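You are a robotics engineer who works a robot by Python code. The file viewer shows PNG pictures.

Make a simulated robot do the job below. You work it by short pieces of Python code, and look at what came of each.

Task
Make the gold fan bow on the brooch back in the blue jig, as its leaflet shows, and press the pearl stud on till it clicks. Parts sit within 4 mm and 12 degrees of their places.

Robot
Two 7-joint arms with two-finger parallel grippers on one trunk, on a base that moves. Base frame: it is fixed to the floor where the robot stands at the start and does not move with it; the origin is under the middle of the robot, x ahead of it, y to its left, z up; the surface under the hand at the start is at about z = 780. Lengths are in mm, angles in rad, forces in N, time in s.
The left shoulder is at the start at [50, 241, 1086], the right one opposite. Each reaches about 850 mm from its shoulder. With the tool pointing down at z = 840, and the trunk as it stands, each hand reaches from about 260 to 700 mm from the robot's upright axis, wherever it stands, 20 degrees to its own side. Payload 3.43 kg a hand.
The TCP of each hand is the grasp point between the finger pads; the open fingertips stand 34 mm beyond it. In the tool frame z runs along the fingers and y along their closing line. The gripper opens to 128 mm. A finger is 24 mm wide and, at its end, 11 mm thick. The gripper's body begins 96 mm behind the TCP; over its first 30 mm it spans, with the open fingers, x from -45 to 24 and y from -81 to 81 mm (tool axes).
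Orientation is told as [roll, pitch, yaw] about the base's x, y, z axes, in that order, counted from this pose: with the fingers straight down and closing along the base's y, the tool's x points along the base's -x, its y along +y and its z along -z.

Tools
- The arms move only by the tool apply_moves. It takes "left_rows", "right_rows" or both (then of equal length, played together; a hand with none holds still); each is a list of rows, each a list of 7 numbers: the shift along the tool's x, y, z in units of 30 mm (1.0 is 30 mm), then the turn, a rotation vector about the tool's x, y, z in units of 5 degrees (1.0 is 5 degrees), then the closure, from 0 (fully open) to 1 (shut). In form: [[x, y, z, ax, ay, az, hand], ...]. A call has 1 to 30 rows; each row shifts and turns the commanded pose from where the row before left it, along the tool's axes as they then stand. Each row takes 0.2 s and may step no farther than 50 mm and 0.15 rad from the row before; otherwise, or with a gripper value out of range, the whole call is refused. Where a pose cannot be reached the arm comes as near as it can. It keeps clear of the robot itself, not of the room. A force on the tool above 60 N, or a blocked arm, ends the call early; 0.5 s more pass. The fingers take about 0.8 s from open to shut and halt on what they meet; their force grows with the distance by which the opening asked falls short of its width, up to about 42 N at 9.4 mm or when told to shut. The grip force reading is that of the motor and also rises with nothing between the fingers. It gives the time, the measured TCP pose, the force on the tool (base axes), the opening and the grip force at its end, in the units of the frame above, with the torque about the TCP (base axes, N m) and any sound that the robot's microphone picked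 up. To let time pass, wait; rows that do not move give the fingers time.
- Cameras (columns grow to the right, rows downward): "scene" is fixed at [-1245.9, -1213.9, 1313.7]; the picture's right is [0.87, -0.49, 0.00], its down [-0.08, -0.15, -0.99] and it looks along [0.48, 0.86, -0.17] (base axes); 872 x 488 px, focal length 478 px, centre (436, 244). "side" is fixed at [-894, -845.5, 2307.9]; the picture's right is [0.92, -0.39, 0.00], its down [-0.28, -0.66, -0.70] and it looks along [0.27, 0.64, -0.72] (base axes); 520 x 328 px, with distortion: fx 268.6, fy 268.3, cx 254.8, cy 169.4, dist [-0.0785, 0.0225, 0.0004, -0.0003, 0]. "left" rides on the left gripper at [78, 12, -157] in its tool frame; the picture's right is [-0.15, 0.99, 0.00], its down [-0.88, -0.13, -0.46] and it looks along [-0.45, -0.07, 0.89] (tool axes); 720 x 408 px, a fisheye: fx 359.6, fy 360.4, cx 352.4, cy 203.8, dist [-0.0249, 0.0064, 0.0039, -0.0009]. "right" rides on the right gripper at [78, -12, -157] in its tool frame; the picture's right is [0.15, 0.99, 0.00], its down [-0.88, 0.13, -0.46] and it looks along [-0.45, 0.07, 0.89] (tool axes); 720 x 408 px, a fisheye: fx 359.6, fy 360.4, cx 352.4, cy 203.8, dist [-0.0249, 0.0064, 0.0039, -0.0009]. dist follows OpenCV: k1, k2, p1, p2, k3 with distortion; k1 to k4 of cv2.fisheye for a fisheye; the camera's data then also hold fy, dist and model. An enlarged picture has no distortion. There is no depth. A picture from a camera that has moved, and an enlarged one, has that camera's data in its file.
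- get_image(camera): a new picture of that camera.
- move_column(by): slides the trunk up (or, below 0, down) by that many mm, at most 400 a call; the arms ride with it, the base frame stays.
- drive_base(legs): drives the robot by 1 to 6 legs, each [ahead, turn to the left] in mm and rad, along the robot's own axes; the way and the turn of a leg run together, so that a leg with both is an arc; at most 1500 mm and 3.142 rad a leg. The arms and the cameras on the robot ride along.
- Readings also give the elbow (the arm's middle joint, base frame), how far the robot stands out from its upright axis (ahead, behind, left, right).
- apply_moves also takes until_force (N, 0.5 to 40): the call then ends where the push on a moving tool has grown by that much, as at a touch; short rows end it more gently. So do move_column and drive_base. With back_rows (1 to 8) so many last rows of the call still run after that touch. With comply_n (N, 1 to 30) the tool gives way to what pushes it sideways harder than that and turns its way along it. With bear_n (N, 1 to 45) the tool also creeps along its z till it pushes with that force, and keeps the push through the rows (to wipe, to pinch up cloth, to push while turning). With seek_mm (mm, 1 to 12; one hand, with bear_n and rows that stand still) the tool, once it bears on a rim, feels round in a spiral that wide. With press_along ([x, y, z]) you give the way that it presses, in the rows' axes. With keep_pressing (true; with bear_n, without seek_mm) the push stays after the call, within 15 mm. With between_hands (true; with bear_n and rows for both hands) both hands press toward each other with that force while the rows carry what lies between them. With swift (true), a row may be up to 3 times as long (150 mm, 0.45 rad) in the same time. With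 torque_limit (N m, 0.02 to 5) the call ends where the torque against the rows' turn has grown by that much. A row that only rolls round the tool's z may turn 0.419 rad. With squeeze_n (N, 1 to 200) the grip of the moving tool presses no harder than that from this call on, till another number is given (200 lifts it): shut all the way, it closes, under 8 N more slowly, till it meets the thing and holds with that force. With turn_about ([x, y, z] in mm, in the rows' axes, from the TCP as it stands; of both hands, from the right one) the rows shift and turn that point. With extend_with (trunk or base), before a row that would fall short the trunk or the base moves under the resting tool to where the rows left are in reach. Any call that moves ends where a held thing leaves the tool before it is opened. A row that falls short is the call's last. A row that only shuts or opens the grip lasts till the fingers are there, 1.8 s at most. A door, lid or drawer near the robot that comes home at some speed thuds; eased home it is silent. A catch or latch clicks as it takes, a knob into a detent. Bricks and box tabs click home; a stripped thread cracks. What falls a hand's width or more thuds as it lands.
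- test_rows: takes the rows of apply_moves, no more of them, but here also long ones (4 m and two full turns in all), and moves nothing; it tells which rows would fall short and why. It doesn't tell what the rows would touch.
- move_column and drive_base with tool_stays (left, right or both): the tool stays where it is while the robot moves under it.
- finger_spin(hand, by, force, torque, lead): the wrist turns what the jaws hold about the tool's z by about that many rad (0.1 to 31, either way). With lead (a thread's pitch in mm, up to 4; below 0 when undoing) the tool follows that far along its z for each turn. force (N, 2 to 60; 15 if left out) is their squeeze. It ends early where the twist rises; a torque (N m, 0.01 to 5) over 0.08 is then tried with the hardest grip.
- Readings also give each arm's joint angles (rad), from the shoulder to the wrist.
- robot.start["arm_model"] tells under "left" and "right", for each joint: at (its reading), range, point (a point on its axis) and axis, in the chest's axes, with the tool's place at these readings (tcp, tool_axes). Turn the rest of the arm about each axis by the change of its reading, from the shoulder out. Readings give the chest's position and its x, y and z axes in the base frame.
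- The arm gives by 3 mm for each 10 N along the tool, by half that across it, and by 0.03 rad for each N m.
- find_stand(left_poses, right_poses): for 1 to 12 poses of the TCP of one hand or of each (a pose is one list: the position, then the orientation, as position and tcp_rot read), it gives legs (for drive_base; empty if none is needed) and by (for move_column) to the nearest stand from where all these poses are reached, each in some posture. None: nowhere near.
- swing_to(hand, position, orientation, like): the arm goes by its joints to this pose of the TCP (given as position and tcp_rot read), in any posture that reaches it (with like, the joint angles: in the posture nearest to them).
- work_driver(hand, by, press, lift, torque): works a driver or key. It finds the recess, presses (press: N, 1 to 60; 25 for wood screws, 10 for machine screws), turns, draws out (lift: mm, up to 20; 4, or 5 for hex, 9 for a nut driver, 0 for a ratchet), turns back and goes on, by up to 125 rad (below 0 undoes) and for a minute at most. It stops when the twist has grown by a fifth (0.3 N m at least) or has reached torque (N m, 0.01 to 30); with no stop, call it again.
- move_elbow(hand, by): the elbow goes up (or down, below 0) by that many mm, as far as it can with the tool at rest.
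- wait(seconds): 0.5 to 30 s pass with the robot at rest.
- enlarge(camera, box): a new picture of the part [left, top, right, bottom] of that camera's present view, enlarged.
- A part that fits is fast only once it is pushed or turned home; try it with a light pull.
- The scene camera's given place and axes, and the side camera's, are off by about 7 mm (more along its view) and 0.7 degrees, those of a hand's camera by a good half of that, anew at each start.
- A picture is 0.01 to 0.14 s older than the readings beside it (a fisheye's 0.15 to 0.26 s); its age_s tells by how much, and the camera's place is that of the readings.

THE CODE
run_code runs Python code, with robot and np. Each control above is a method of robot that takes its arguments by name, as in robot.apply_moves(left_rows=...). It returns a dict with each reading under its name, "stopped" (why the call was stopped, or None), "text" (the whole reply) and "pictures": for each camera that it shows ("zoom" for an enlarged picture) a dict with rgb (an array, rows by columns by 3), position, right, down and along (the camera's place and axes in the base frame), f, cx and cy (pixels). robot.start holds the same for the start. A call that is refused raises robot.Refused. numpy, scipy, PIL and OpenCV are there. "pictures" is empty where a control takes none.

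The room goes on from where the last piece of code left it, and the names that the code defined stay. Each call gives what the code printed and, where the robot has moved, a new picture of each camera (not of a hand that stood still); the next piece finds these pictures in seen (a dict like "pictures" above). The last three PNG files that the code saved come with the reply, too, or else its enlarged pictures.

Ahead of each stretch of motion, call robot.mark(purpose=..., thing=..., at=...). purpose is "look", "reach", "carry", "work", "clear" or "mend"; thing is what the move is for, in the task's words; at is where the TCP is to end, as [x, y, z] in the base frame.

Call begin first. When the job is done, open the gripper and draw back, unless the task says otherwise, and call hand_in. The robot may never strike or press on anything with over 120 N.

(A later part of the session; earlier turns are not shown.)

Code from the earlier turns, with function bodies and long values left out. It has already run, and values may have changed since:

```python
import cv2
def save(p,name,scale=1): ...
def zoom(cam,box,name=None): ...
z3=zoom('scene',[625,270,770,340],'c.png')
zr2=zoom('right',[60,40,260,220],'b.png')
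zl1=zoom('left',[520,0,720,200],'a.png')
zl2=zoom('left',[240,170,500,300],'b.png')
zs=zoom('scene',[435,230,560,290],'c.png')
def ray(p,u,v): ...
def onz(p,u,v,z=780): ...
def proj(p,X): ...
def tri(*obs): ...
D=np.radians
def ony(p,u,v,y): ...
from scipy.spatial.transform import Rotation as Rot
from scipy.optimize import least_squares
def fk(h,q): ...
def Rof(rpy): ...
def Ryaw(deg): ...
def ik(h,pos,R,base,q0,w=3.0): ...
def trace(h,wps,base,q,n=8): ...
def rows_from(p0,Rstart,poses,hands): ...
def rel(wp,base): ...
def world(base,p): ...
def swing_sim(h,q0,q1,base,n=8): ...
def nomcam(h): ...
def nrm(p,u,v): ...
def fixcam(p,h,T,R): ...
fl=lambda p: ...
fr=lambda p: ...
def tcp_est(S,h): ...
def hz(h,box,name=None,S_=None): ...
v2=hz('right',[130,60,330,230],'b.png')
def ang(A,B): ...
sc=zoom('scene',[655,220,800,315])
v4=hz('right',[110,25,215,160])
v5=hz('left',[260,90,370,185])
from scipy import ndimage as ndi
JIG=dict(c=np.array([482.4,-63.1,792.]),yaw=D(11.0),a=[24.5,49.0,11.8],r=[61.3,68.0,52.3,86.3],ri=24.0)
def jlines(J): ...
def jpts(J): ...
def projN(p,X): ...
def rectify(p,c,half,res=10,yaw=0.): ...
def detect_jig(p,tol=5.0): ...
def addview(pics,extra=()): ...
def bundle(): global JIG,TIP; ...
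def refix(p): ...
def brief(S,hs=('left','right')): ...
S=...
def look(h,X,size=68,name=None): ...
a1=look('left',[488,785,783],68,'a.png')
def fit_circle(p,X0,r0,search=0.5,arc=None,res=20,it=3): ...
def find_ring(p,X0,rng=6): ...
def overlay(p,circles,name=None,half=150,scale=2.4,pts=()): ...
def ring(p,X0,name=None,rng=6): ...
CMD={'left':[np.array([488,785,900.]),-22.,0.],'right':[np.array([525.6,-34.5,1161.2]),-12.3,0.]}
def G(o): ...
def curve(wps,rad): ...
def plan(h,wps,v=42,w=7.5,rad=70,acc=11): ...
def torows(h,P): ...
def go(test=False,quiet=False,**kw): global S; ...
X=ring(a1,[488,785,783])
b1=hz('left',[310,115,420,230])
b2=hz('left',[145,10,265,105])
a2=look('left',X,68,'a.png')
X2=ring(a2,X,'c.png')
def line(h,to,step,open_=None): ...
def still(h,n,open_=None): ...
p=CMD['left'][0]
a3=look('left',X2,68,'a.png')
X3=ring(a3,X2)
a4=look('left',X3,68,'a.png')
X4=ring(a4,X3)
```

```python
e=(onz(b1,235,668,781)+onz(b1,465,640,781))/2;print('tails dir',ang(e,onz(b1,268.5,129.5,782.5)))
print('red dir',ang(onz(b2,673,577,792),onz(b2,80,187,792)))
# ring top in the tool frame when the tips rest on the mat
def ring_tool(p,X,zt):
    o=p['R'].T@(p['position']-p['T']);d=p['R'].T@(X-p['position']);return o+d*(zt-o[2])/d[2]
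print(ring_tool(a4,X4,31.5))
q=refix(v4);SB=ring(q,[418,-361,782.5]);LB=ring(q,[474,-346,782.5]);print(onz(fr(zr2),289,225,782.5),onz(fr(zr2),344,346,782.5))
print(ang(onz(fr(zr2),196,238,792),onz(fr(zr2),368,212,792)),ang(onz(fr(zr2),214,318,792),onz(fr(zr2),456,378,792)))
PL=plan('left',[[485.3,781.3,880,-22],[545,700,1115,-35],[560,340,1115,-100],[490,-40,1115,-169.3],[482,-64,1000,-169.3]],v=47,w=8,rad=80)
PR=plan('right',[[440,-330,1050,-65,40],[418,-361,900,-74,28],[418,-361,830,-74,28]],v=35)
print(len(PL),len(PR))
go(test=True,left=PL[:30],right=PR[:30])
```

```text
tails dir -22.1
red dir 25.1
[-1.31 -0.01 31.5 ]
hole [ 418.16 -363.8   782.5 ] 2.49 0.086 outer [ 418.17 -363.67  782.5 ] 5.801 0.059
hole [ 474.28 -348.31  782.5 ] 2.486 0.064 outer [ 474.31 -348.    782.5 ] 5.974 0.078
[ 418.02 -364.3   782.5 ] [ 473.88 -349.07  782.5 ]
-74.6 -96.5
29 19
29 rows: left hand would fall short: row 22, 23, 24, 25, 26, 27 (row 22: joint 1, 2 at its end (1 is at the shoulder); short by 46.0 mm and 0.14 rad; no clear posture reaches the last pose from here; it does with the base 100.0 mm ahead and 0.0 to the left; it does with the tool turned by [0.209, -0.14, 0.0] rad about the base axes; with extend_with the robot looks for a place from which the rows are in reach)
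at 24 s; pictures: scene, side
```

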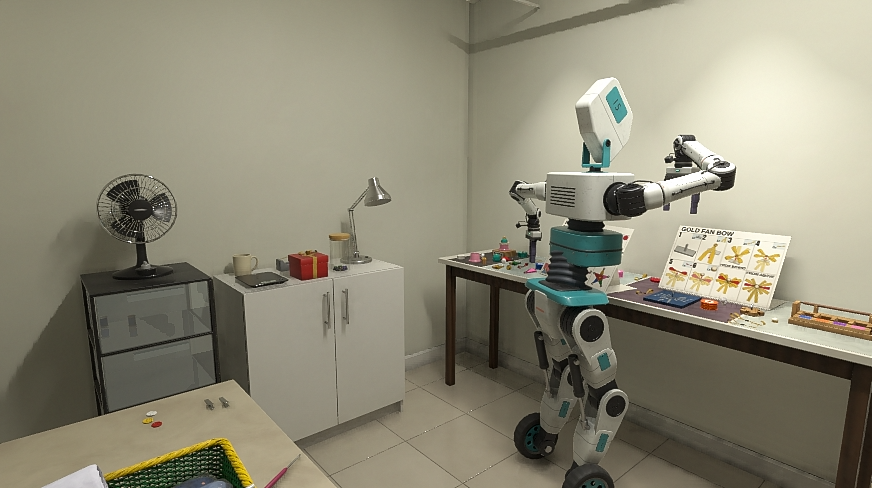

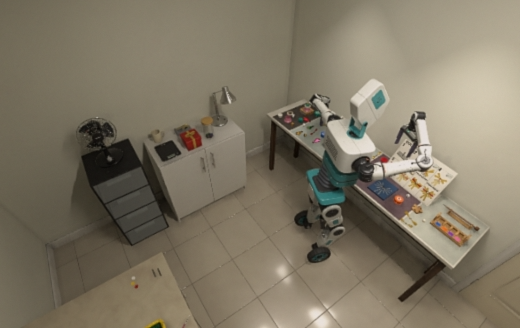

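```python
nT=np.array([0.9816,0.191,0])
q=fl(zl1);print('skirting',[round(float(onz(q,*uv,0)@nT)) for uv in ((405,150),(402,220))],[round(float(onz(q,*uv,90)@nT)) for uv in ((466,80),(444,212))])
q=refix(v2);print('back edge',onz(q,0,270,780)@nT,onz(q,680,719,780)@nT)
base=(108.3,103.2,D(-12.27),1196.5)
for W in ([[485.3,781.3,860,-22],[580,690,950,-35],[600,540,985,-60],[600,340,990,-95],[565,60,990,-150],[482,-64,930,-169.2],[482,-64,875,-169.2]],
          [[485.3,781.3,860,-22],[560,690,960,-35],[580,540,990,-60],[580,340,990,-95],[555,60,990,-150],[482,-64,930,-169.2],[482,-64,875,-169.2]]):
    PL=plan('left',W,v=48,w=8,rad=80)
    go(test=True,left=PL[:30],right=PR[:30])
    trace('left',[[485.3,781.3,813.4,-22]]+W,base,np.array(S['left_joint angles']))
```

```text
skirting [-12, 98] [-33, 141]
back edge 801.1648205892402 793.4057528140081
27 rows: every row is in reach
left [485.3, 781.3, 860, -22] err 0.0 0.0 [ 1.61  1.75 -1.97  1.1   1.73 -1.25 -0.84] elbow [ 238.  637. 1187.]
left [580, 690, 950, -35] err 0.0 0.0 [ 1.72  1.6  -1.75  1.25  1.58 -1.54 -0.75] elbow [ 286.  629. 1195.]
left [600, 540, 985, -60] err 0.0 0.0 [ 1.76  1.51 -1.7   1.64  1.59 -1.64 -0.71] elbow [ 311.  621. 1201.]
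left [600, 340, 990, -95] err 0.0 0.0 [ 1.74  1.16 -1.69  1.88  1.65 -1.59 -0.73] elbow [ 404.  568. 1219.]
left [565, 60, 990, -150] err 0.0 0.0 [ 1.69  0.37 -1.63  1.63  1.68 -1.55 -1.15] elbow [ 516.  357. 1231.]
left [482, -64, 930, -169.2] err 0.0 0.0 [ 1.58 -0.03 -1.68  1.47  1.6  -1.46 -1.24] elbow [ 504.  234. 1199.]
left [482, -64, 875, -169.2] err 0.0 0.0 [ 1.5  -0.04 -1.76  1.44  1.52 -1.38 -1.25] elbow [ 502.  230. 1170.]
27 rows: every row is in reach
left [485.3, 781.3, 860, -22] err 0.0 0.0 [ 1.61  1.75 -1.97  1.1   1.73 -1.25 -0.84] elbow [ 238.  637. 1187.]
left [560, 690, 960, -35] err 0.0 0.0 [ 1.71  1.67 -1.7   1.33  1.55 -1.58 -0.73] elbow [ 265.  634. 1193.]
left [580, 540, 990, -60] err 0.0 0.0 [ 1.75  1.57 -1.65  1.72  1.58 -1.66 -0.69] elbow [ 293.  627. 1198.]
left [580, 340, 990, -95] err 0.0 0.0 [ 1.72  1.2  -1.65  1.96  1.64 -1.6  -0.69] elbow [ 394.  576. 1215.]
left [555, 60, 990, -150] err 0.0 0.0 [ 1.68  0.37 -1.61  1.67  1.67 -1.56 -1.11] elbow [ 516.  358. 1227.]
left [482, -64, 930, -169.2] err 0.0 0.0 [ 1.57 -0.03 -1.67  1.47  1.58 -1.47 -1.24] elbow [ 505.  235. 1195.]
left [482, -64, 875, -169.2] err 0.0 0.0 [ 1.48 -0.04 -1.74  1.44  1.51 -1.39 -1.25] elbow [ 502.  231. 1166.]
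at 24 s; pictures: scene, side
```

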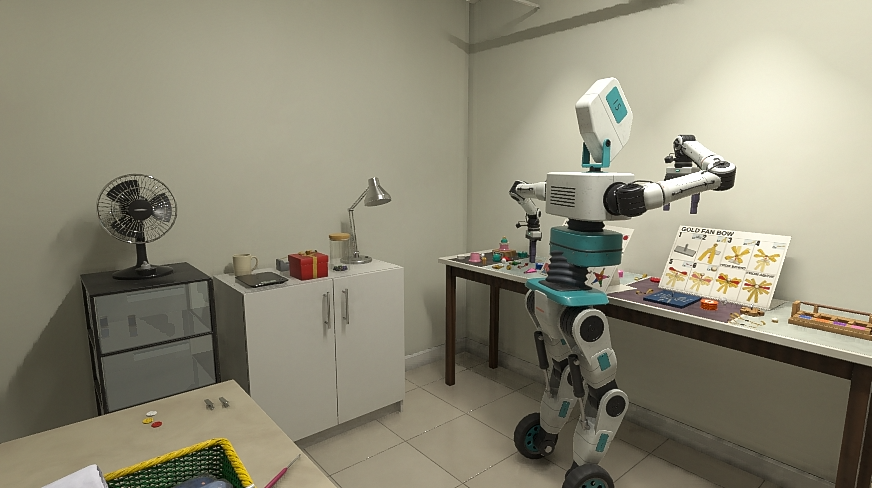

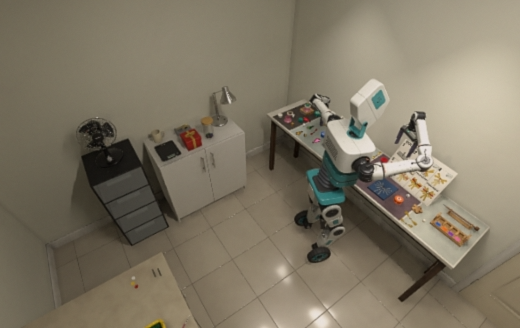

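```python
W=[[485.3,781.3,860,-22],[560,690,960,-35],[580,540,992,-60],[580,340,992,-95],[555,60,992,-150],[482.2,-63.9,945,-169.2],[482.2,-63.9,885,-169.2]]
PL=plan('left',W,v=46,w=8,rad=80,acc=8)
PR=plan('right',[[440,-330,1050,-65,40],[418.1,-364,900,-74.6,28],[418.1,-364,826,-74.6,28]],v=35,acc=7)
print(len(PL),len(PR))
t=go(test=True,left=PL,right=PR)
if t.startswith('every row'):
    robot.mark(purpose='carry',thing='gold ribbon tails',at=[482,-64,825])
    go(left=PL,right=PR)
    c1=look('left',CMD['left'][0]-[0,0,38],68,'a.png')
    c2=hz('left',[255,45,450,240],'b.png')
    c3=look('right',SB,68,'c.png')
```

```text
29 21
29 rows: every row is in reach
t 28.1 stopped stopped in row 21 (left hand): the held thing left the tool; the commanded pose is now the measured one chest z 1195.8
left [560.9, 119.0, 991.6] [  -0.34    0.17 -138.31] F [0.1, 0.6, -0.1] open 0.0 grip 0.1 q [1.679, 0.557, -1.606, 1.794, 1.669, -1.578, -0.962] elb [505.4, 412.3, 1224.8]
right [418.2, -365.3, 826.9] [ -0.11   0.   -74.66] F [0.1, -0.3, 0.0] open 29.6 grip 0.1 q [1.436, 1.262, -1.84, 1.826, -1.719, 1.199, -1.456] elb [151.1, -451.7, 1176.4]
  >> left joints allow a turn about the tool's z of: [1.92, -4.014]
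  >> right joints allow a turn about the tool's z of: [4.363, -1.571]
  >> heard: thud
  >> stops so far: 1
  >> stopped in row 21 (left hand): the held thing left the tool; the commanded pose is now the measured one
at 28 s; pictures: scene, right, left, side, a.png, b.png, c.png
```

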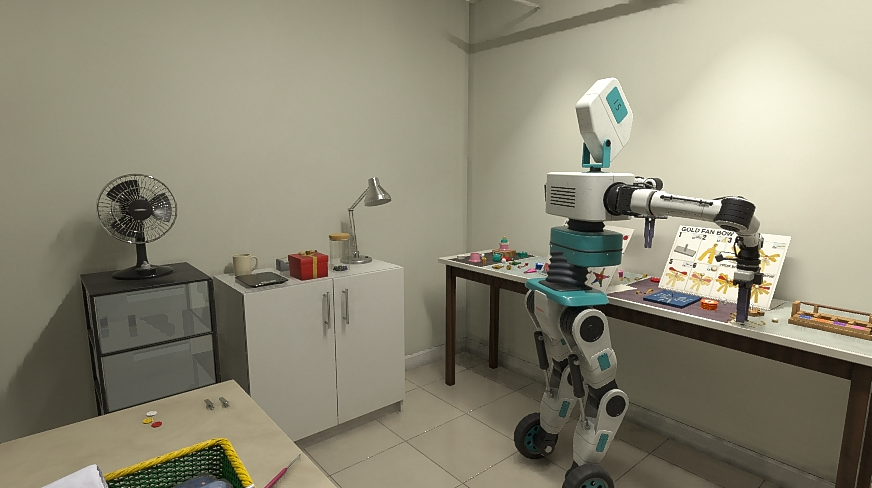

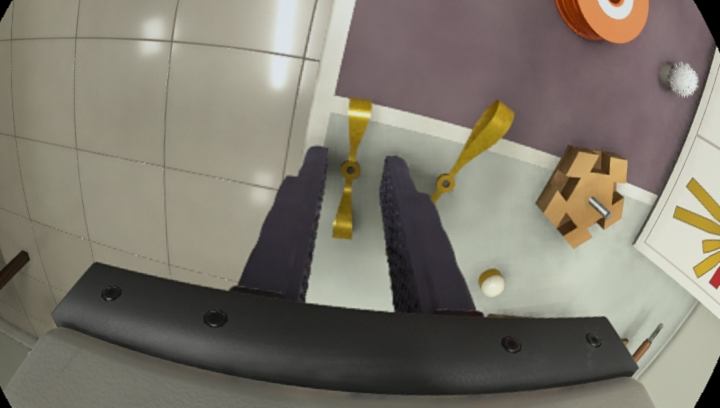

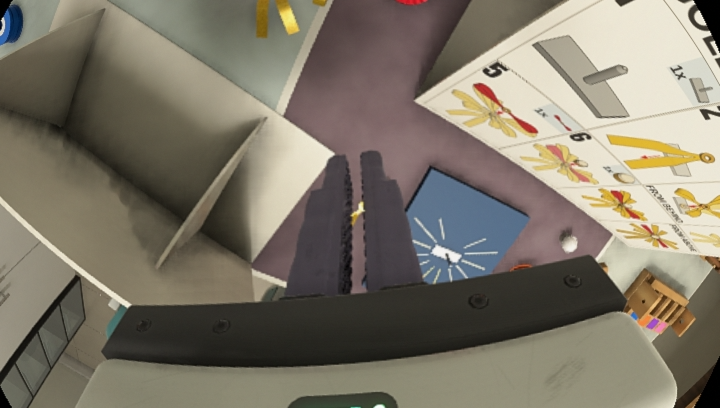

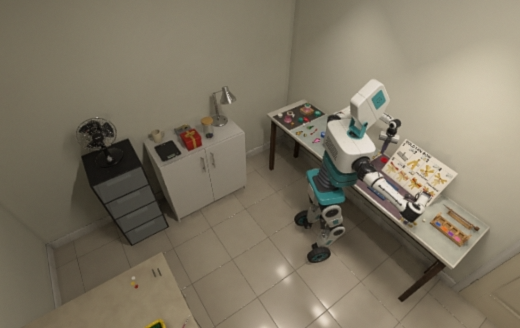

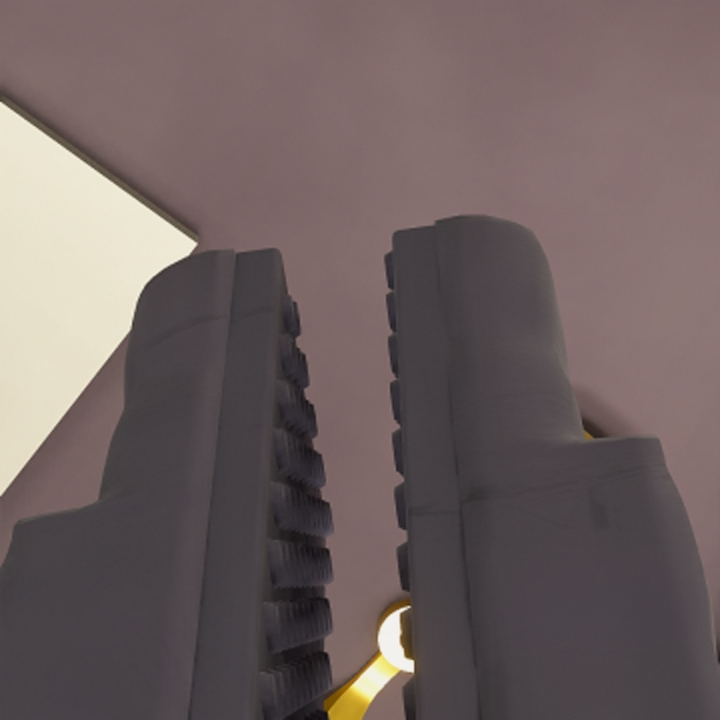

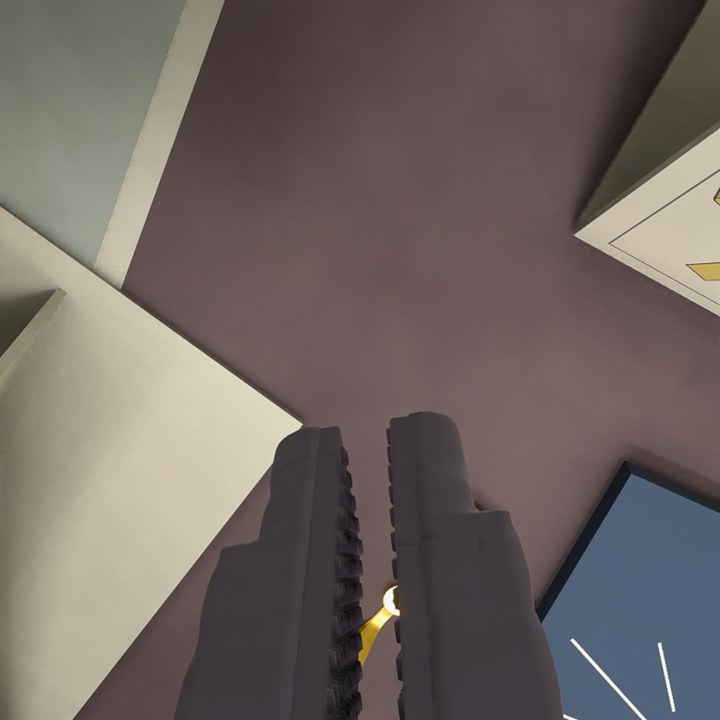

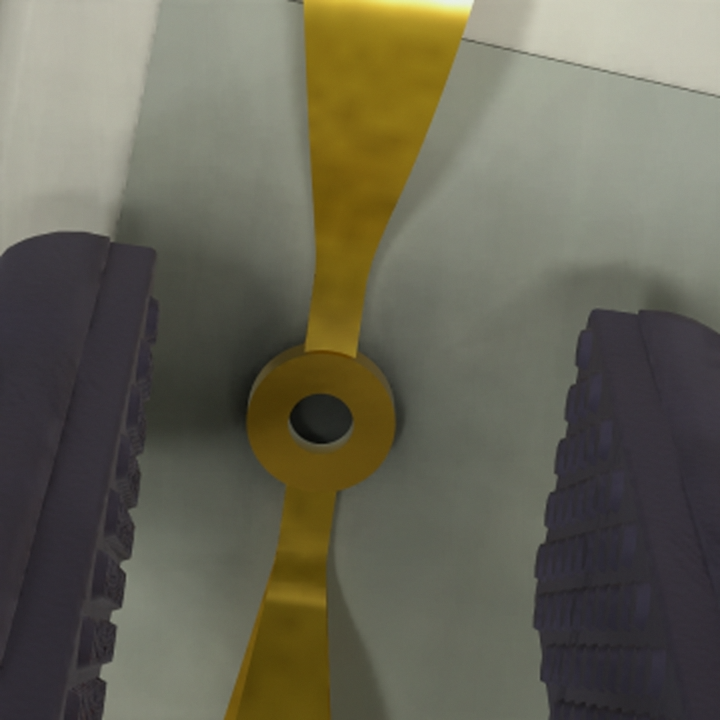

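```python
d1=hz('left',[215,0,345,50],'a.png')
d2=zoom('scene',[610,262,680,300],'b.png')
d3=zoom('side',[360,135,410,175],'c.png')
print(S['text'])
```

```text
t: 28.1
left_position: [560.9, 119.0, 991.6]
left_tcp_rot: [-0.006, 0.003, -2.414]
left_ft_force: [0.1, 0.6, -0.1]
left_torque: [0.03, 0.0, -0.05]
left_opening: 0.0
left_grip_force: 0.1
left_joint angles: [1.679, 0.557, -1.606, 1.794, 1.669, -1.578, -0.962]
left_elbow: [505.4, 412.3, 1224.8]
right_position: [418.2, -365.3, 826.9]
right_tcp_rot: [-0.002, 0.0, -1.303]
right_ft_force: [0.1, -0.3, 0.0]
right_torque: [0.0, -0.03, 0.01]
right_opening: 29.6
right_grip_force: 0.1
right_joint angles: [1.436, 1.262, -1.84, 1.826, -1.719, 1.199, -1.456]
right_elbow: [151.1, -451.7, 1176.4]
left joints allow a turn about the tool's z of: [1.92, -4.014]
right joints allow a turn about the tool's z of: [4.363, -1.571]
trunk travel left (down, up): [-368.0, 33.0]
robot x, y, heading: [108.9, 105.4, -0.213]
stands out: [517.0, 280.0, 445.0, 595.0]
chest position: [108.1, 101.8, 1195.8]
chest axes: [[0.9771, -0.2129, -0.0002], [0.2129, 0.9771, 0.0007], [0.0, -0.0007, 1.0]]
heard: thud
stops so far: 1
stopped in row 21 (left hand): the held thing left the tool; the commanded pose is now the measured one
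at 28 s; pictures: a.png, b.png, c.png
```

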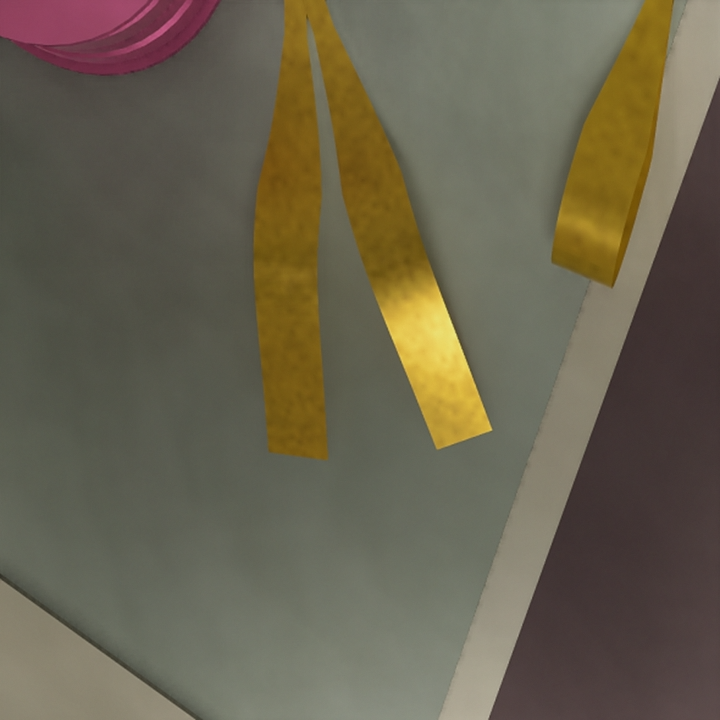

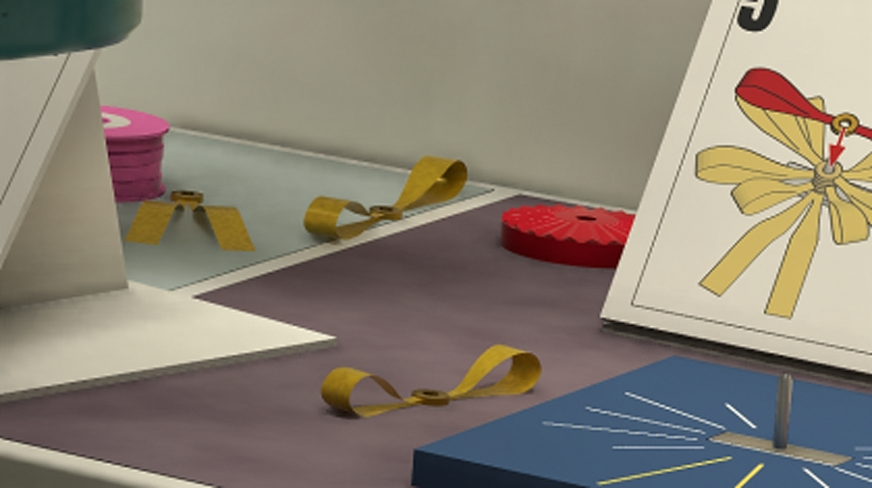

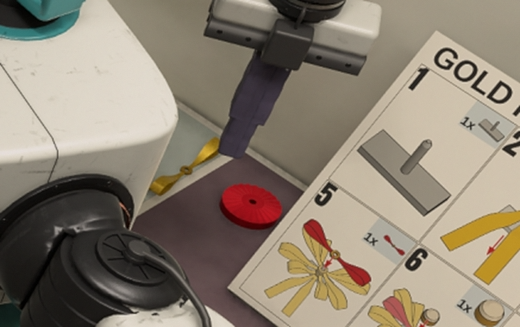

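```python
print('jig line ends',onz(c2,572,640,790),onz(c2,660,644,790));print(jpts(JIG)[1::2])
print('tails ends',onz(d1,297,456,780.5),onz(d1,464,440,780.5),'crotch',onz(d1,308,15,781.5),'longA end',onz(d1,583,275,792))
c1b=look('left',CMD['left'][0]-[0,0,38],68,'a.png');print(c1b['age_s'],c1['age_s'])
r=robot.get_image(camera='left');print(r['text']);save(r['pictures']['left'],'b.png',1.6)
d4=zoom('scene',[630,210,700,250],'c.png')
```

```text
jig line ends [494.5   -6.65 790.  ] [509.92 -32.78 790.  ]
[[ 470.57   -2.86  789.93]
 [ 442.37   -7.46  789.93]
 [ 498.5     3.19  789.93]
 [ 436.41  -37.1   789.93]
 [ 514.89  -22.21  789.93]
 [ 493.69 -124.73  789.93]
 [ 521.89 -120.13  789.93]
 [ 465.76 -130.78  789.93]
 [ 527.85  -90.5   789.93]
 [ 449.37 -105.38  789.93]
 [ 401.9   -97.33  789.93]
 [ 395.19  -61.97  789.93]]
tails ends [573.29 242.46 780.5 ] [594.21 215.74 780.5 ] crotch [638.79 271.9  781.5 ] longA end [631.31 208.62 792.  ]
0.185 0.185
taken
at 28 s; pictures: a.png, b.png, c.png
```

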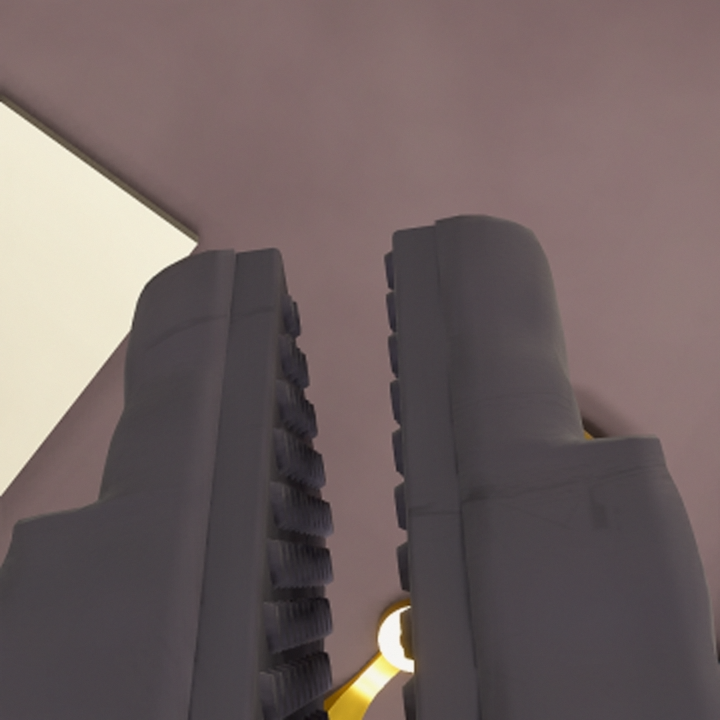

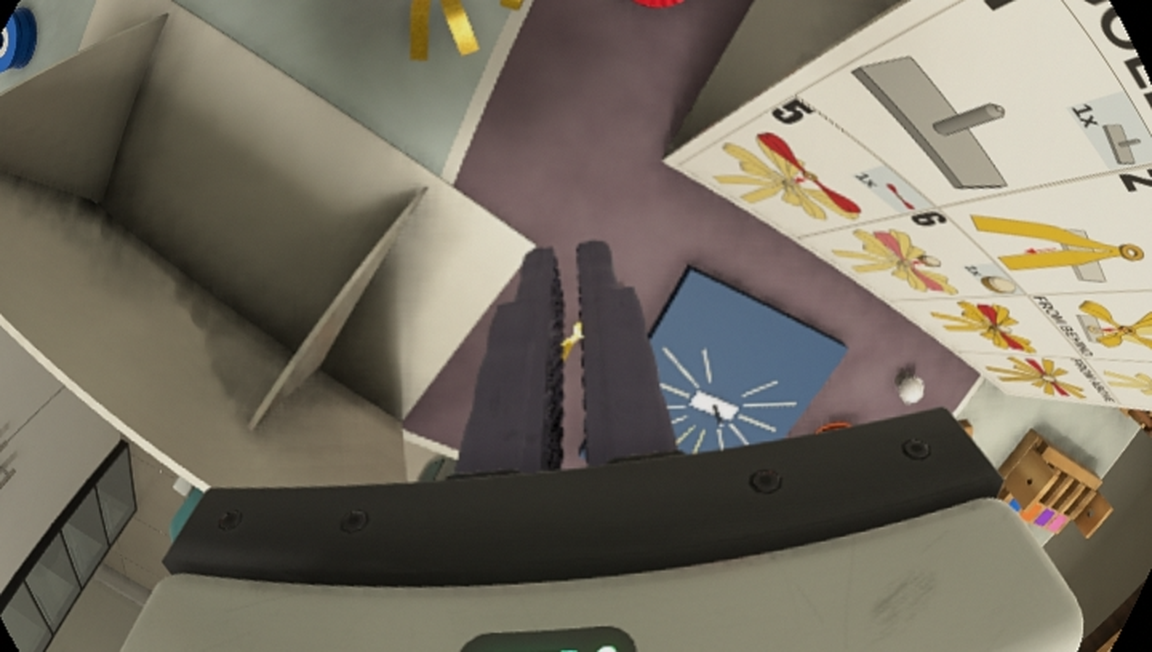

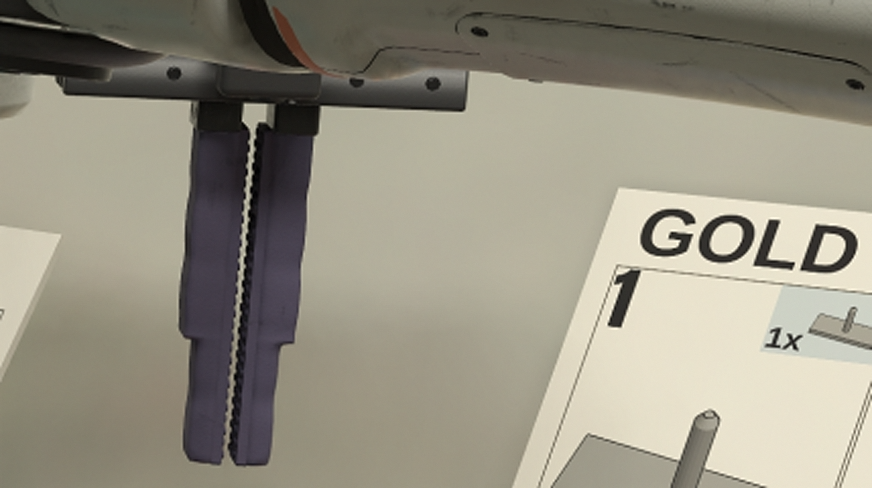

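```python
S=robot.wait(seconds=0.5);brief(S)
CMD['left']=[np.array(S['left_position'],float),np.degrees(S['left_tcp_rot'][2]),1.0]
d1=hz('left',[200,0,330,50],'a.png')
d2=zoom('scene',[610,262,680,300],'b.png')
d5=zoom('scene',[640,390,860,488],'c.png')
kp=[(z3,(288,163),TIP),(z3,(706,360),(418,-364,782)),(z3,(733,336),(474,-349,782)),(zs,(614,291),(368,717,782)),(zs,(680,260),(486.5,781,782)),(z3,(96,85),(684,242,782)),(sc,(191,28),(756,107,1033))]
def scfix(p,x):
    q=dict(p);R=Rot.from_rotvec(x[3:]).as_matrix();q['position']=p['position']+x[:3]
    for k in ('right','down','along'): q[k]=R@p[k]
    return q
s=least_squares(lambda x:np.r_[np.concatenate([(proj(scfix(p,x),X)-uv)/2 for p,uv,X in kp]),x[:3]/8],np.zeros(6),loss='soft_l1');SCX=s.x;print(SCX,s.fun)
```

```text
t 28.6 stopped None chest z 1196.8
left [560.6, 118.5, 991.3] [  -0.34    0.06 -138.31] F [0.0, -0.2, 0.7] open 0.0 grip 0.2 q [1.679, 0.559, -1.606, 1.796, 1.669, -1.578, -0.962] elb [504.1, 414.0, 1227.8]
right [418.1, -364.9, 827.3] [  0.     0.   -74.66] F [0.3, -0.1, -0.2] open 29.6 grip 0.1 q [1.435, 1.264, -1.84, 1.826, -1.719, 1.197, -1.456] elb [151.1, -451.7, 1176.4]
  >> stops so far: 1
[12.09  7.66  3.9   0.01  0.   -0.  ] [ 1.27  1.13 -0.52 -0.63 -0.11 -0.43  0.06  0.12 -0.17  0.11 -1.42 -1.54
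  2.81  5.3   1.51  0.96  0.49]
at 29 s; pictures: scene, side, a.png, b.png, c.png
```

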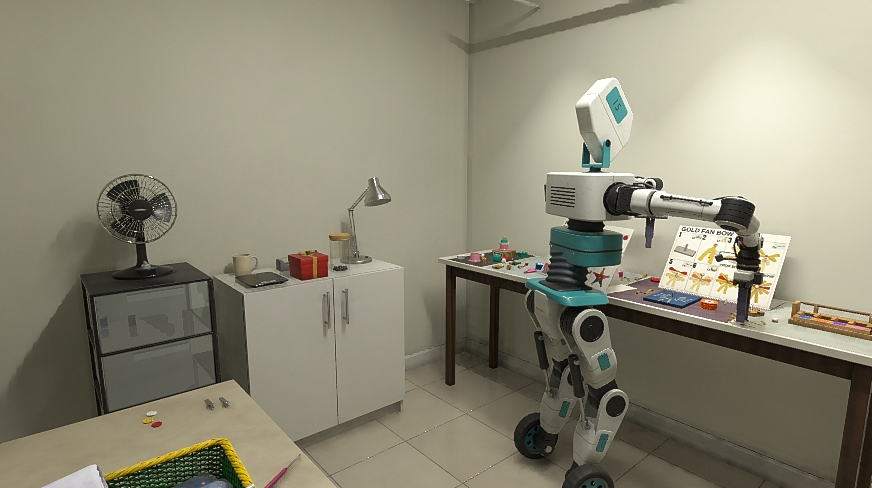

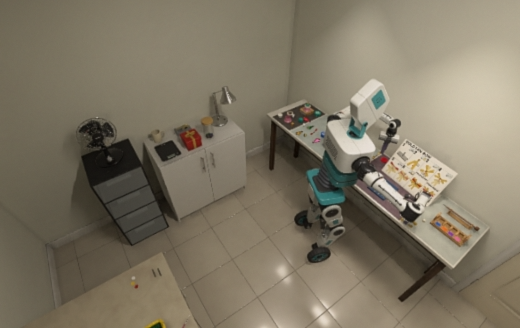

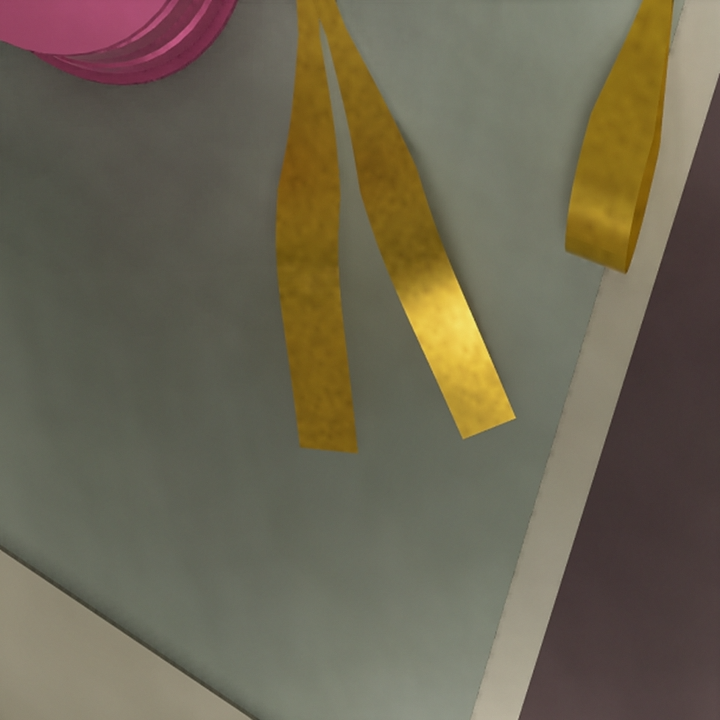

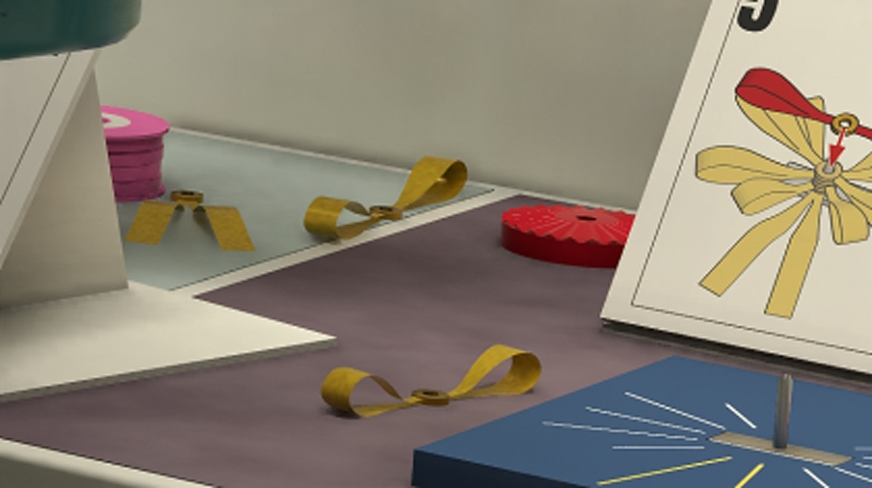

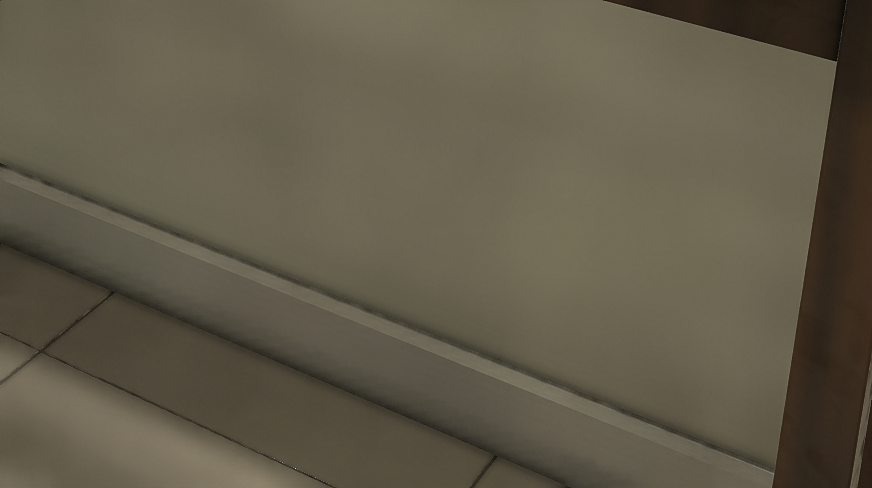

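```python
q=scfix(d5,SCX);print('skirting foot',onz(q,112,292,0)@nT,onz(q,496,456,0)@nT)
e1=onz(d1,328,449,780);e2=onz(d1,489,429,780);cr=onz(d1,321,24,781);m=(e1+e2)/2;d=(m-cr);d[2]=0;d/=np.linalg.norm(d)
print(e1,e2,cr,'dir',ang(m,cr),'ring',cr-d*8.7)
TAILS=cr-d*8.7
print('spool edge',onz(d1,130,85,780),onz(d1,200,55,780),onz(d1,236,2,780),'spool centre',onz(fl(zl2),353,292,806))
print('longA end',onz(d1,597,262,792))
q=refix(v5);LA=ring(q,[684,242,782.5])
# width profile of the tails in the picture of the first grip
im,back=rectify(a3,X3-[0,0,1],26,20,yaw=D(-22+180));f=im.astype(float);gold=(f[...,0]-f[...,2])>50
for r_ in (6,8,10,11,12,13,14,15,16,17,18,20,22):
    row=gold[int((26+r_)*20)];k=np.nonzero(row)[0];print(r_,(k.min()/20-26).round(2),(k.max()/20-26).round(2),((k.max()-k.min()+1)/20).round(2))
save(im,'a.png',0.6)
```

```text
skirting foot 791.8470947855808 789.9814312917835
[568.81 251.89 780.  ] [590.32 225.73 780.  ] [632.38 282.77 781.  ] dir -140.2 ring [639.06 288.33 781.  ]
spool edge [604.13 309.47 780.  ] [615.68 300.17 780.  ] [626.75 297.72 780.  ] spool centre [625.7  329.91 806.  ]
longA end [627.73 219.55 792.  ]
hole [685.09 240.06 782.5 ] 2.447 0.052 outer [685.13 240.04 782.5 ] 5.784 0.06
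6 -3.3 3.4 6.75
8 -3.75 3.8 7.6
10 -4.2 4.25 8.5
11 -4.4 4.45 8.9
12 -4.75 4.8 9.6
13 -5.1 5.2 10.35
14 -5.5 5.55 11.1
15 -5.9 5.95 11.9
16 -6.3 6.35 12.7
17 -6.7 6.7 13.45
18 -7.05 7.1 14.2
20 -7.8 7.85 15.7
22 -8.55 8.6 17.2
at 29 s; pictures: a.png
```

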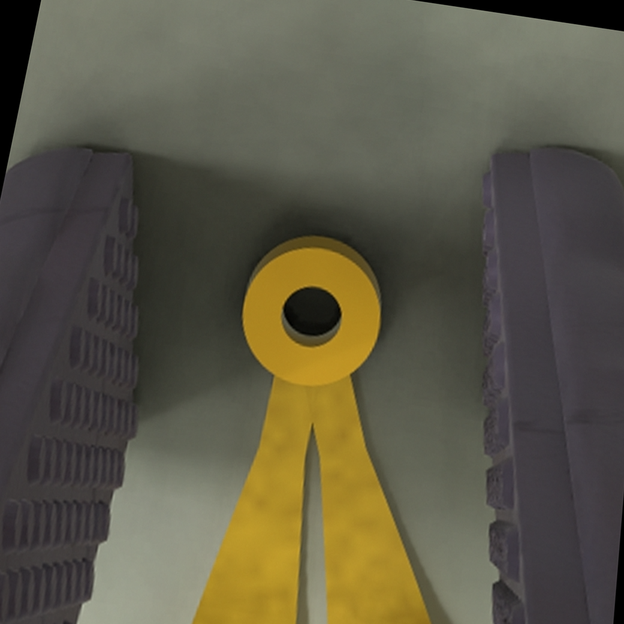

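```python
def edge_clear(q,h='left',base_=None):
    _,_,pts=fk(h,np.array(q));W=np.array([world(base_ or base,p) for p in pts])
    E=np.linspace([465.5,122,1043],[481,540,1044],60)
    arm=np.vstack([np.linspace(W[1],W[3],20),np.linspace(W[3],W[5],20)])
    return round(float(np.linalg.norm(arm[:,None]-E[None],axis=2).min()))
Tg=TAILS+d*30
qq=trace('left',[[560.6,118.5,991,-138],[Tg[0],Tg[1],900,-140],[Tg[0],Tg[1],813,-140]],base,np.array(S['left_joint angles']));print('axis to leaflet edge',edge_clear(qq))
PL=plan('left',[[Tg[0],Tg[1],900,-140.2,36],[Tg[0],Tg[1],846,-140.2,36]],v=35,acc=7)
t=go(test=True,left=PL)
if t.startswith('every row') and edge_clear(qq)>85:
    robot.mark(purpose='mend',thing='gold ribbon tails',at=[float(Tg[0]),float(Tg[1]),814])
    go(left=PL);print(edge_clear(S['left_joint angles']))
    e1=hz('left',[285,95,425,235],'a.png');e2=look('left',[*TAILS[:2],782.],68);XT=ring(e2,[*TAILS[:2],782.],'b.png')
```

```text
left [np.float64(616.0068853524522), np.float64(269.1418660927733), 900, -140] err 0.0 0.0 [ 1.53  0.93 -1.71  1.77  1.51 -1.41 -1.38] elbow [ 454.  518. 1186.]
left [np.float64(616.0068853524522), np.float64(269.1418660927733), 813, -140] err 0.0 0.0 [ 1.38  0.88 -1.78  1.68  1.4  -1.23 -1.39] elbow [ 460.  505. 1152.]
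axis to leaflet edge 81
12 rows: every row is in reach
at 29 s; pictures: scene, side
```

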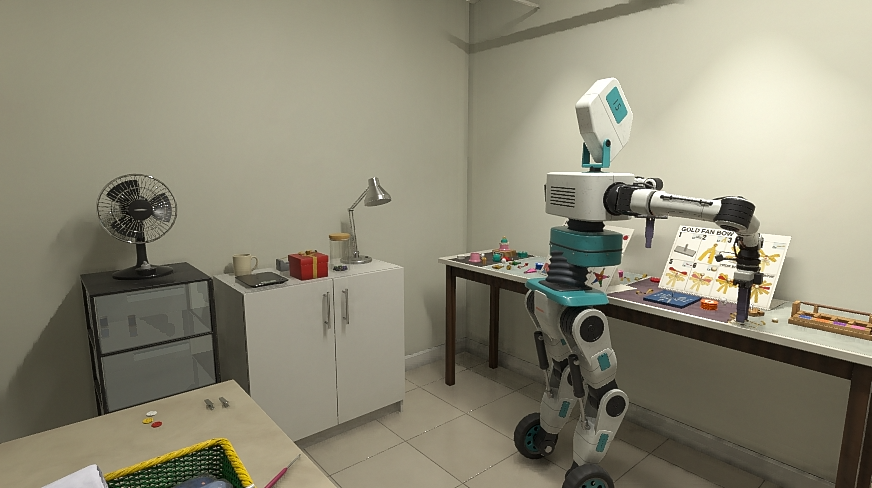

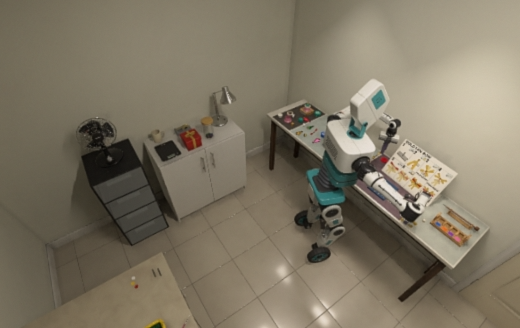

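```python
robot.mark(purpose='mend',thing='gold ribbon tails',at=[float(Tg[0]),float(Tg[1]),814])
go(left=PL);print(edge_clear(S['left_joint angles']))
e1=hz('left',[285,95,425,235],'a.png');e2=look('left',[*TAILS[:2],782.],68);XT=ring(e2,[*TAILS[:2],782.],'b.png')
zoom('side',[325,105,395,165],'c.png')
```

```text
t 31.3 stopped None chest z 1196.3
left [616.3, 271.6, 846.9] [  -0.46   -0.23 -139.97] F [-0.5, 0.2, 0.4] open 37.2 grip 0.1 q [1.428, 0.908, -1.74, 1.719, 1.443, -1.314, -1.395] elb [459.1, 513.2, 1163.4]
  >> left joints allow a turn about the tool's z of: [1.571, -4.363]
  >> stops so far: 1
99
hole [641.43 292.54 782.  ] 2.503 0.003 outer [641.43 292.54 782.  ] 5.752 0.001
at 31 s; pictures: scene, left, side, a.png, b.png, c.png
```

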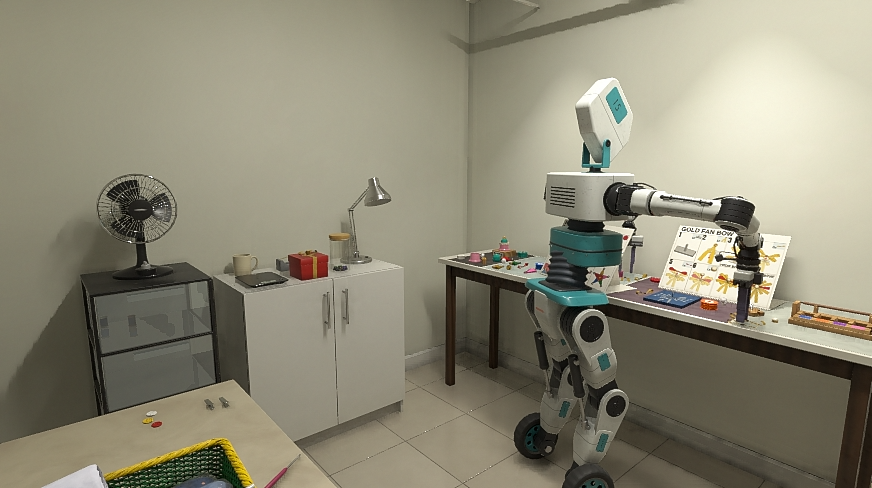

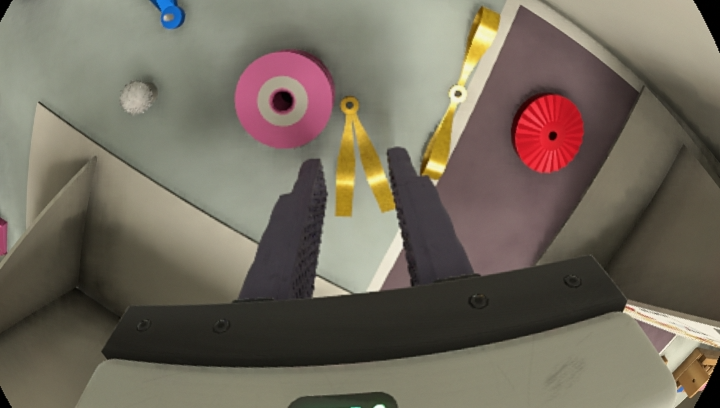

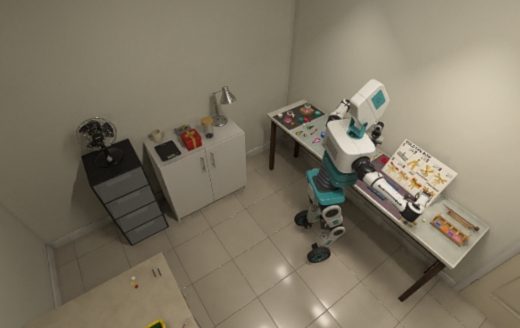

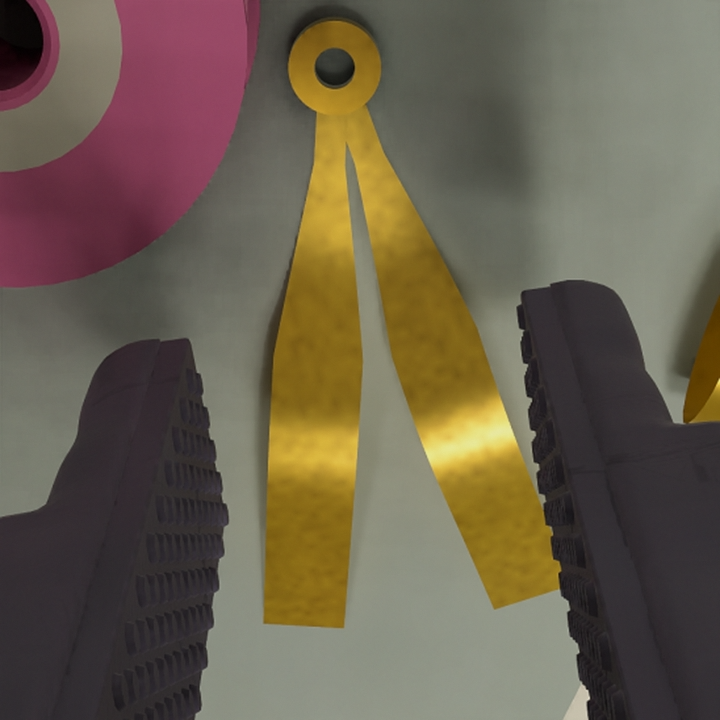

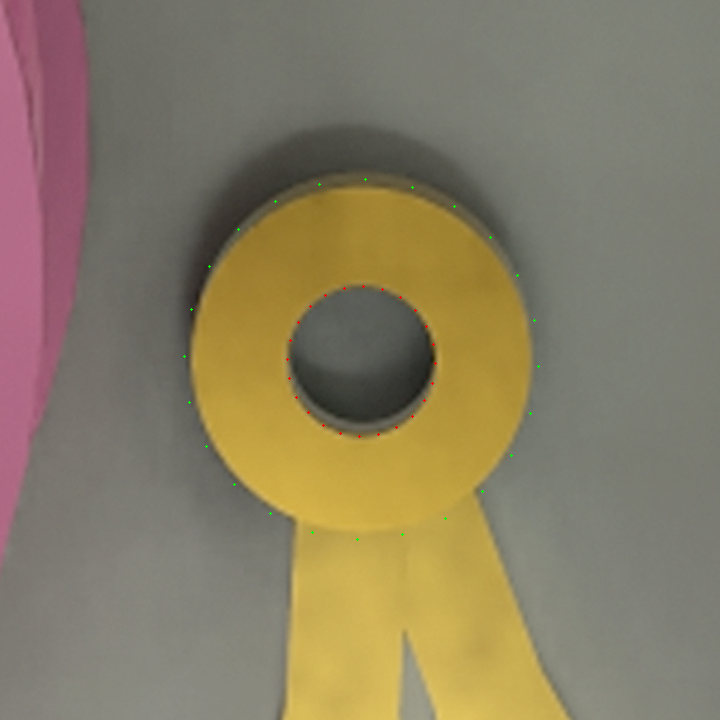

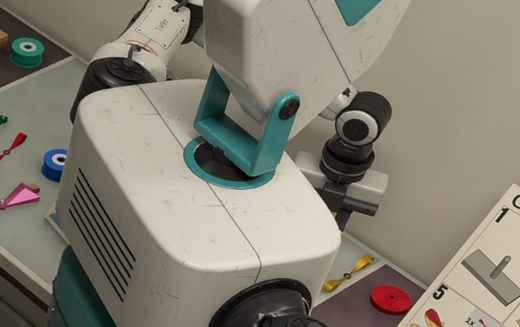

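```python
def ringd(p,X0,name=None,rng=6,quiet=False):
    X=find_ring(p,X0,rng);X,r,e=fit_circle(p,X,2.5,0.7);X2,r2,e2=fit_circle(p,X,5.75*r/2.5,0.3)
    Xd=p['position']+(X2-p['position'])*5.75/r2;Xt=p['R'].T@(Xd-p['T'])
    if not quiet: print('hole',X,round(r,3),round(e,3),'outer',X2,round(r2,3),round(e2,3),'| by size: world',Xd,'tool',Xt)
    if name: overlay(p,[(X,r,(255,0,0)),(X2,r2,(0,255,0))],name)
    return Xd,Xt
CR={'left':Rof([D(-0.38),D(-0.02),D(-140.1)]),'right':Ryaw(-74.6)}
CMD['left'][0]=np.array([616.3,271.3,846.7]);CMD['right']=[np.array([418.1,-364.9,826.9]),-74.6,G(28)]
def torows(h,P): return rows_from(CMD[h][0],CR[h],[(x[:3],Ryaw(x[3])) for x in P],[float(np.clip(x[4],0,1)) for x in P])
def go(test=False,quiet=False,**kw):
    global S
    PP={h:np.array(kw.pop(h)) for h in ('left','right') if h in kw};n=max(len(P) for P in PP.values())
    PP={h:np.vstack([P]+[P[-1:]]*(n-len(P))) for h,P in PP.items()}
    args={h+'_rows':torows(h,P) for h,P in PP.items()}
    if test:
        t=robot.test_rows(**args)['text'];print(n,'rows:',t);return t
    S=robot.apply_moves(**args,**kw)
    for h,P in PP.items():
        if S['stopped'] is None: CMD[h]=[P[-1,:3].copy(),P[-1,3],P[-1,4]];CR[h]=Ryaw(P[-1,3])
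        elif "row's line" in S['stopped']:
            Q=np.vstack([[*CMD[h][0],CMD[h][1],CMD[h][2]],P]);Q=np.vstack([np.linspace(a,b,40) for a,b in zip(Q[:-1],Q[1:])])
            x=Q[np.linalg.norm(Q[:,:3]-S[h+'_position'],axis=1).argmin()];CMD[h]=[x[:3].copy(),x[3],x[4]];CR[h]=Ryaw(x[3])
        else:
            y=np.degrees(S[h+'_tcp_rot'][2]);CMD[h]=[np.array(S[h+'_position'],float),y+360*round((P[-1,3]-y)/360),P[-1,4]];CR[h]=Rof(S[h+'_tcp_rot'])
    if not quiet: brief(S,list(PP))
    return S
m=(onz(e1,304,625,779.7)+onz(e1,535,597,779.7))/2;ya=ang(m,XT);d=np.array([np.cos(D(ya)),np.sin(D(ya)),0]);ty=np.array([-d[1],d[0],0])
e3=hz('left',[225,40,345,160]);c0=onz(fixcam(seen['left'],'left',*tcp_est(S,'left')),283,101,803)
SP,rs,_=fit_circle(e3,c0,27,2.5);print(ya,'spool',SP,rs,(SP-XT)@d,(SP-XT)@ty)
e4=hz('left',[400,0,520,185],'a.png');LA,_=ringd(look('left',LA),LA)
Tg=XT+d*28
print('finger-spool gap',np.linalg.norm([16-(SP-XT)@d,max(0,abs((SP-XT)@ty)-30)])-rs)
S=robot.move_elbow(hand='left',by=35);brief(S,['left']);print(edge_clear(S['left_joint angles']))
go(left=plan('left',[[Tg[0],Tg[1],835,ya],[Tg[0],Tg[1],814.3,ya]],v=12,acc=4,rad=5));print(edge_clear(S['left_joint angles']))
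f1=hz('left',[300,95,420,215],'b.png');ringd(look('left',XT),XT)
```

```text
-139.7 spool [627.82 329.03 803.  ] 28.809239947244464 -13.2230991847773 -36.63195980521796
hole [691.14 245.39 782.5 ] 2.551 0.024 outer [691.12 245.17 782.5 ] 6.2 0.088 | by size: world [690.52 250.14 798.57] tool [43.22 64.55 47.65]
finger-spool gap 1.1569479454681897
t 32.1 stopped None chest z 1198.0
left [616.5, 271.2, 847.4] [  -0.46   -0.23 -139.97] F [0.4, 0.5, 0.0] open 37.2 grip 0.0 q [1.606, 0.873, -1.986, 1.717, 1.539, -1.189, -1.382] elb [466.1, 503.0, 1197.3]
  >> stops so far: 1
116
t 33.8 stopped None chest z 1197.8
left [618.2, 273.0, 813.7] [   0.     -0.06 -139.97] F [-0.6, 0.3, 1.7] open 37.2 grip 0.1 q [1.55, 0.85, -2.018, 1.67, 1.506, -1.112, -1.389] elb [467.1, 498.8, 1186.9]
  >> left joints allow a turn about the tool's z of: [1.571, -4.363]
  >> stops so far: 1
100
hole [639.52 291.47 782.  ] 2.492 0.002 outer [639.52 291.47 782.  ] 5.731 0.001 | by size: world [639.38 291.39 781.39] tool [28.08 -0.46 32.28]
at 34 s; pictures: scene, left, side, a.png, b.png
```

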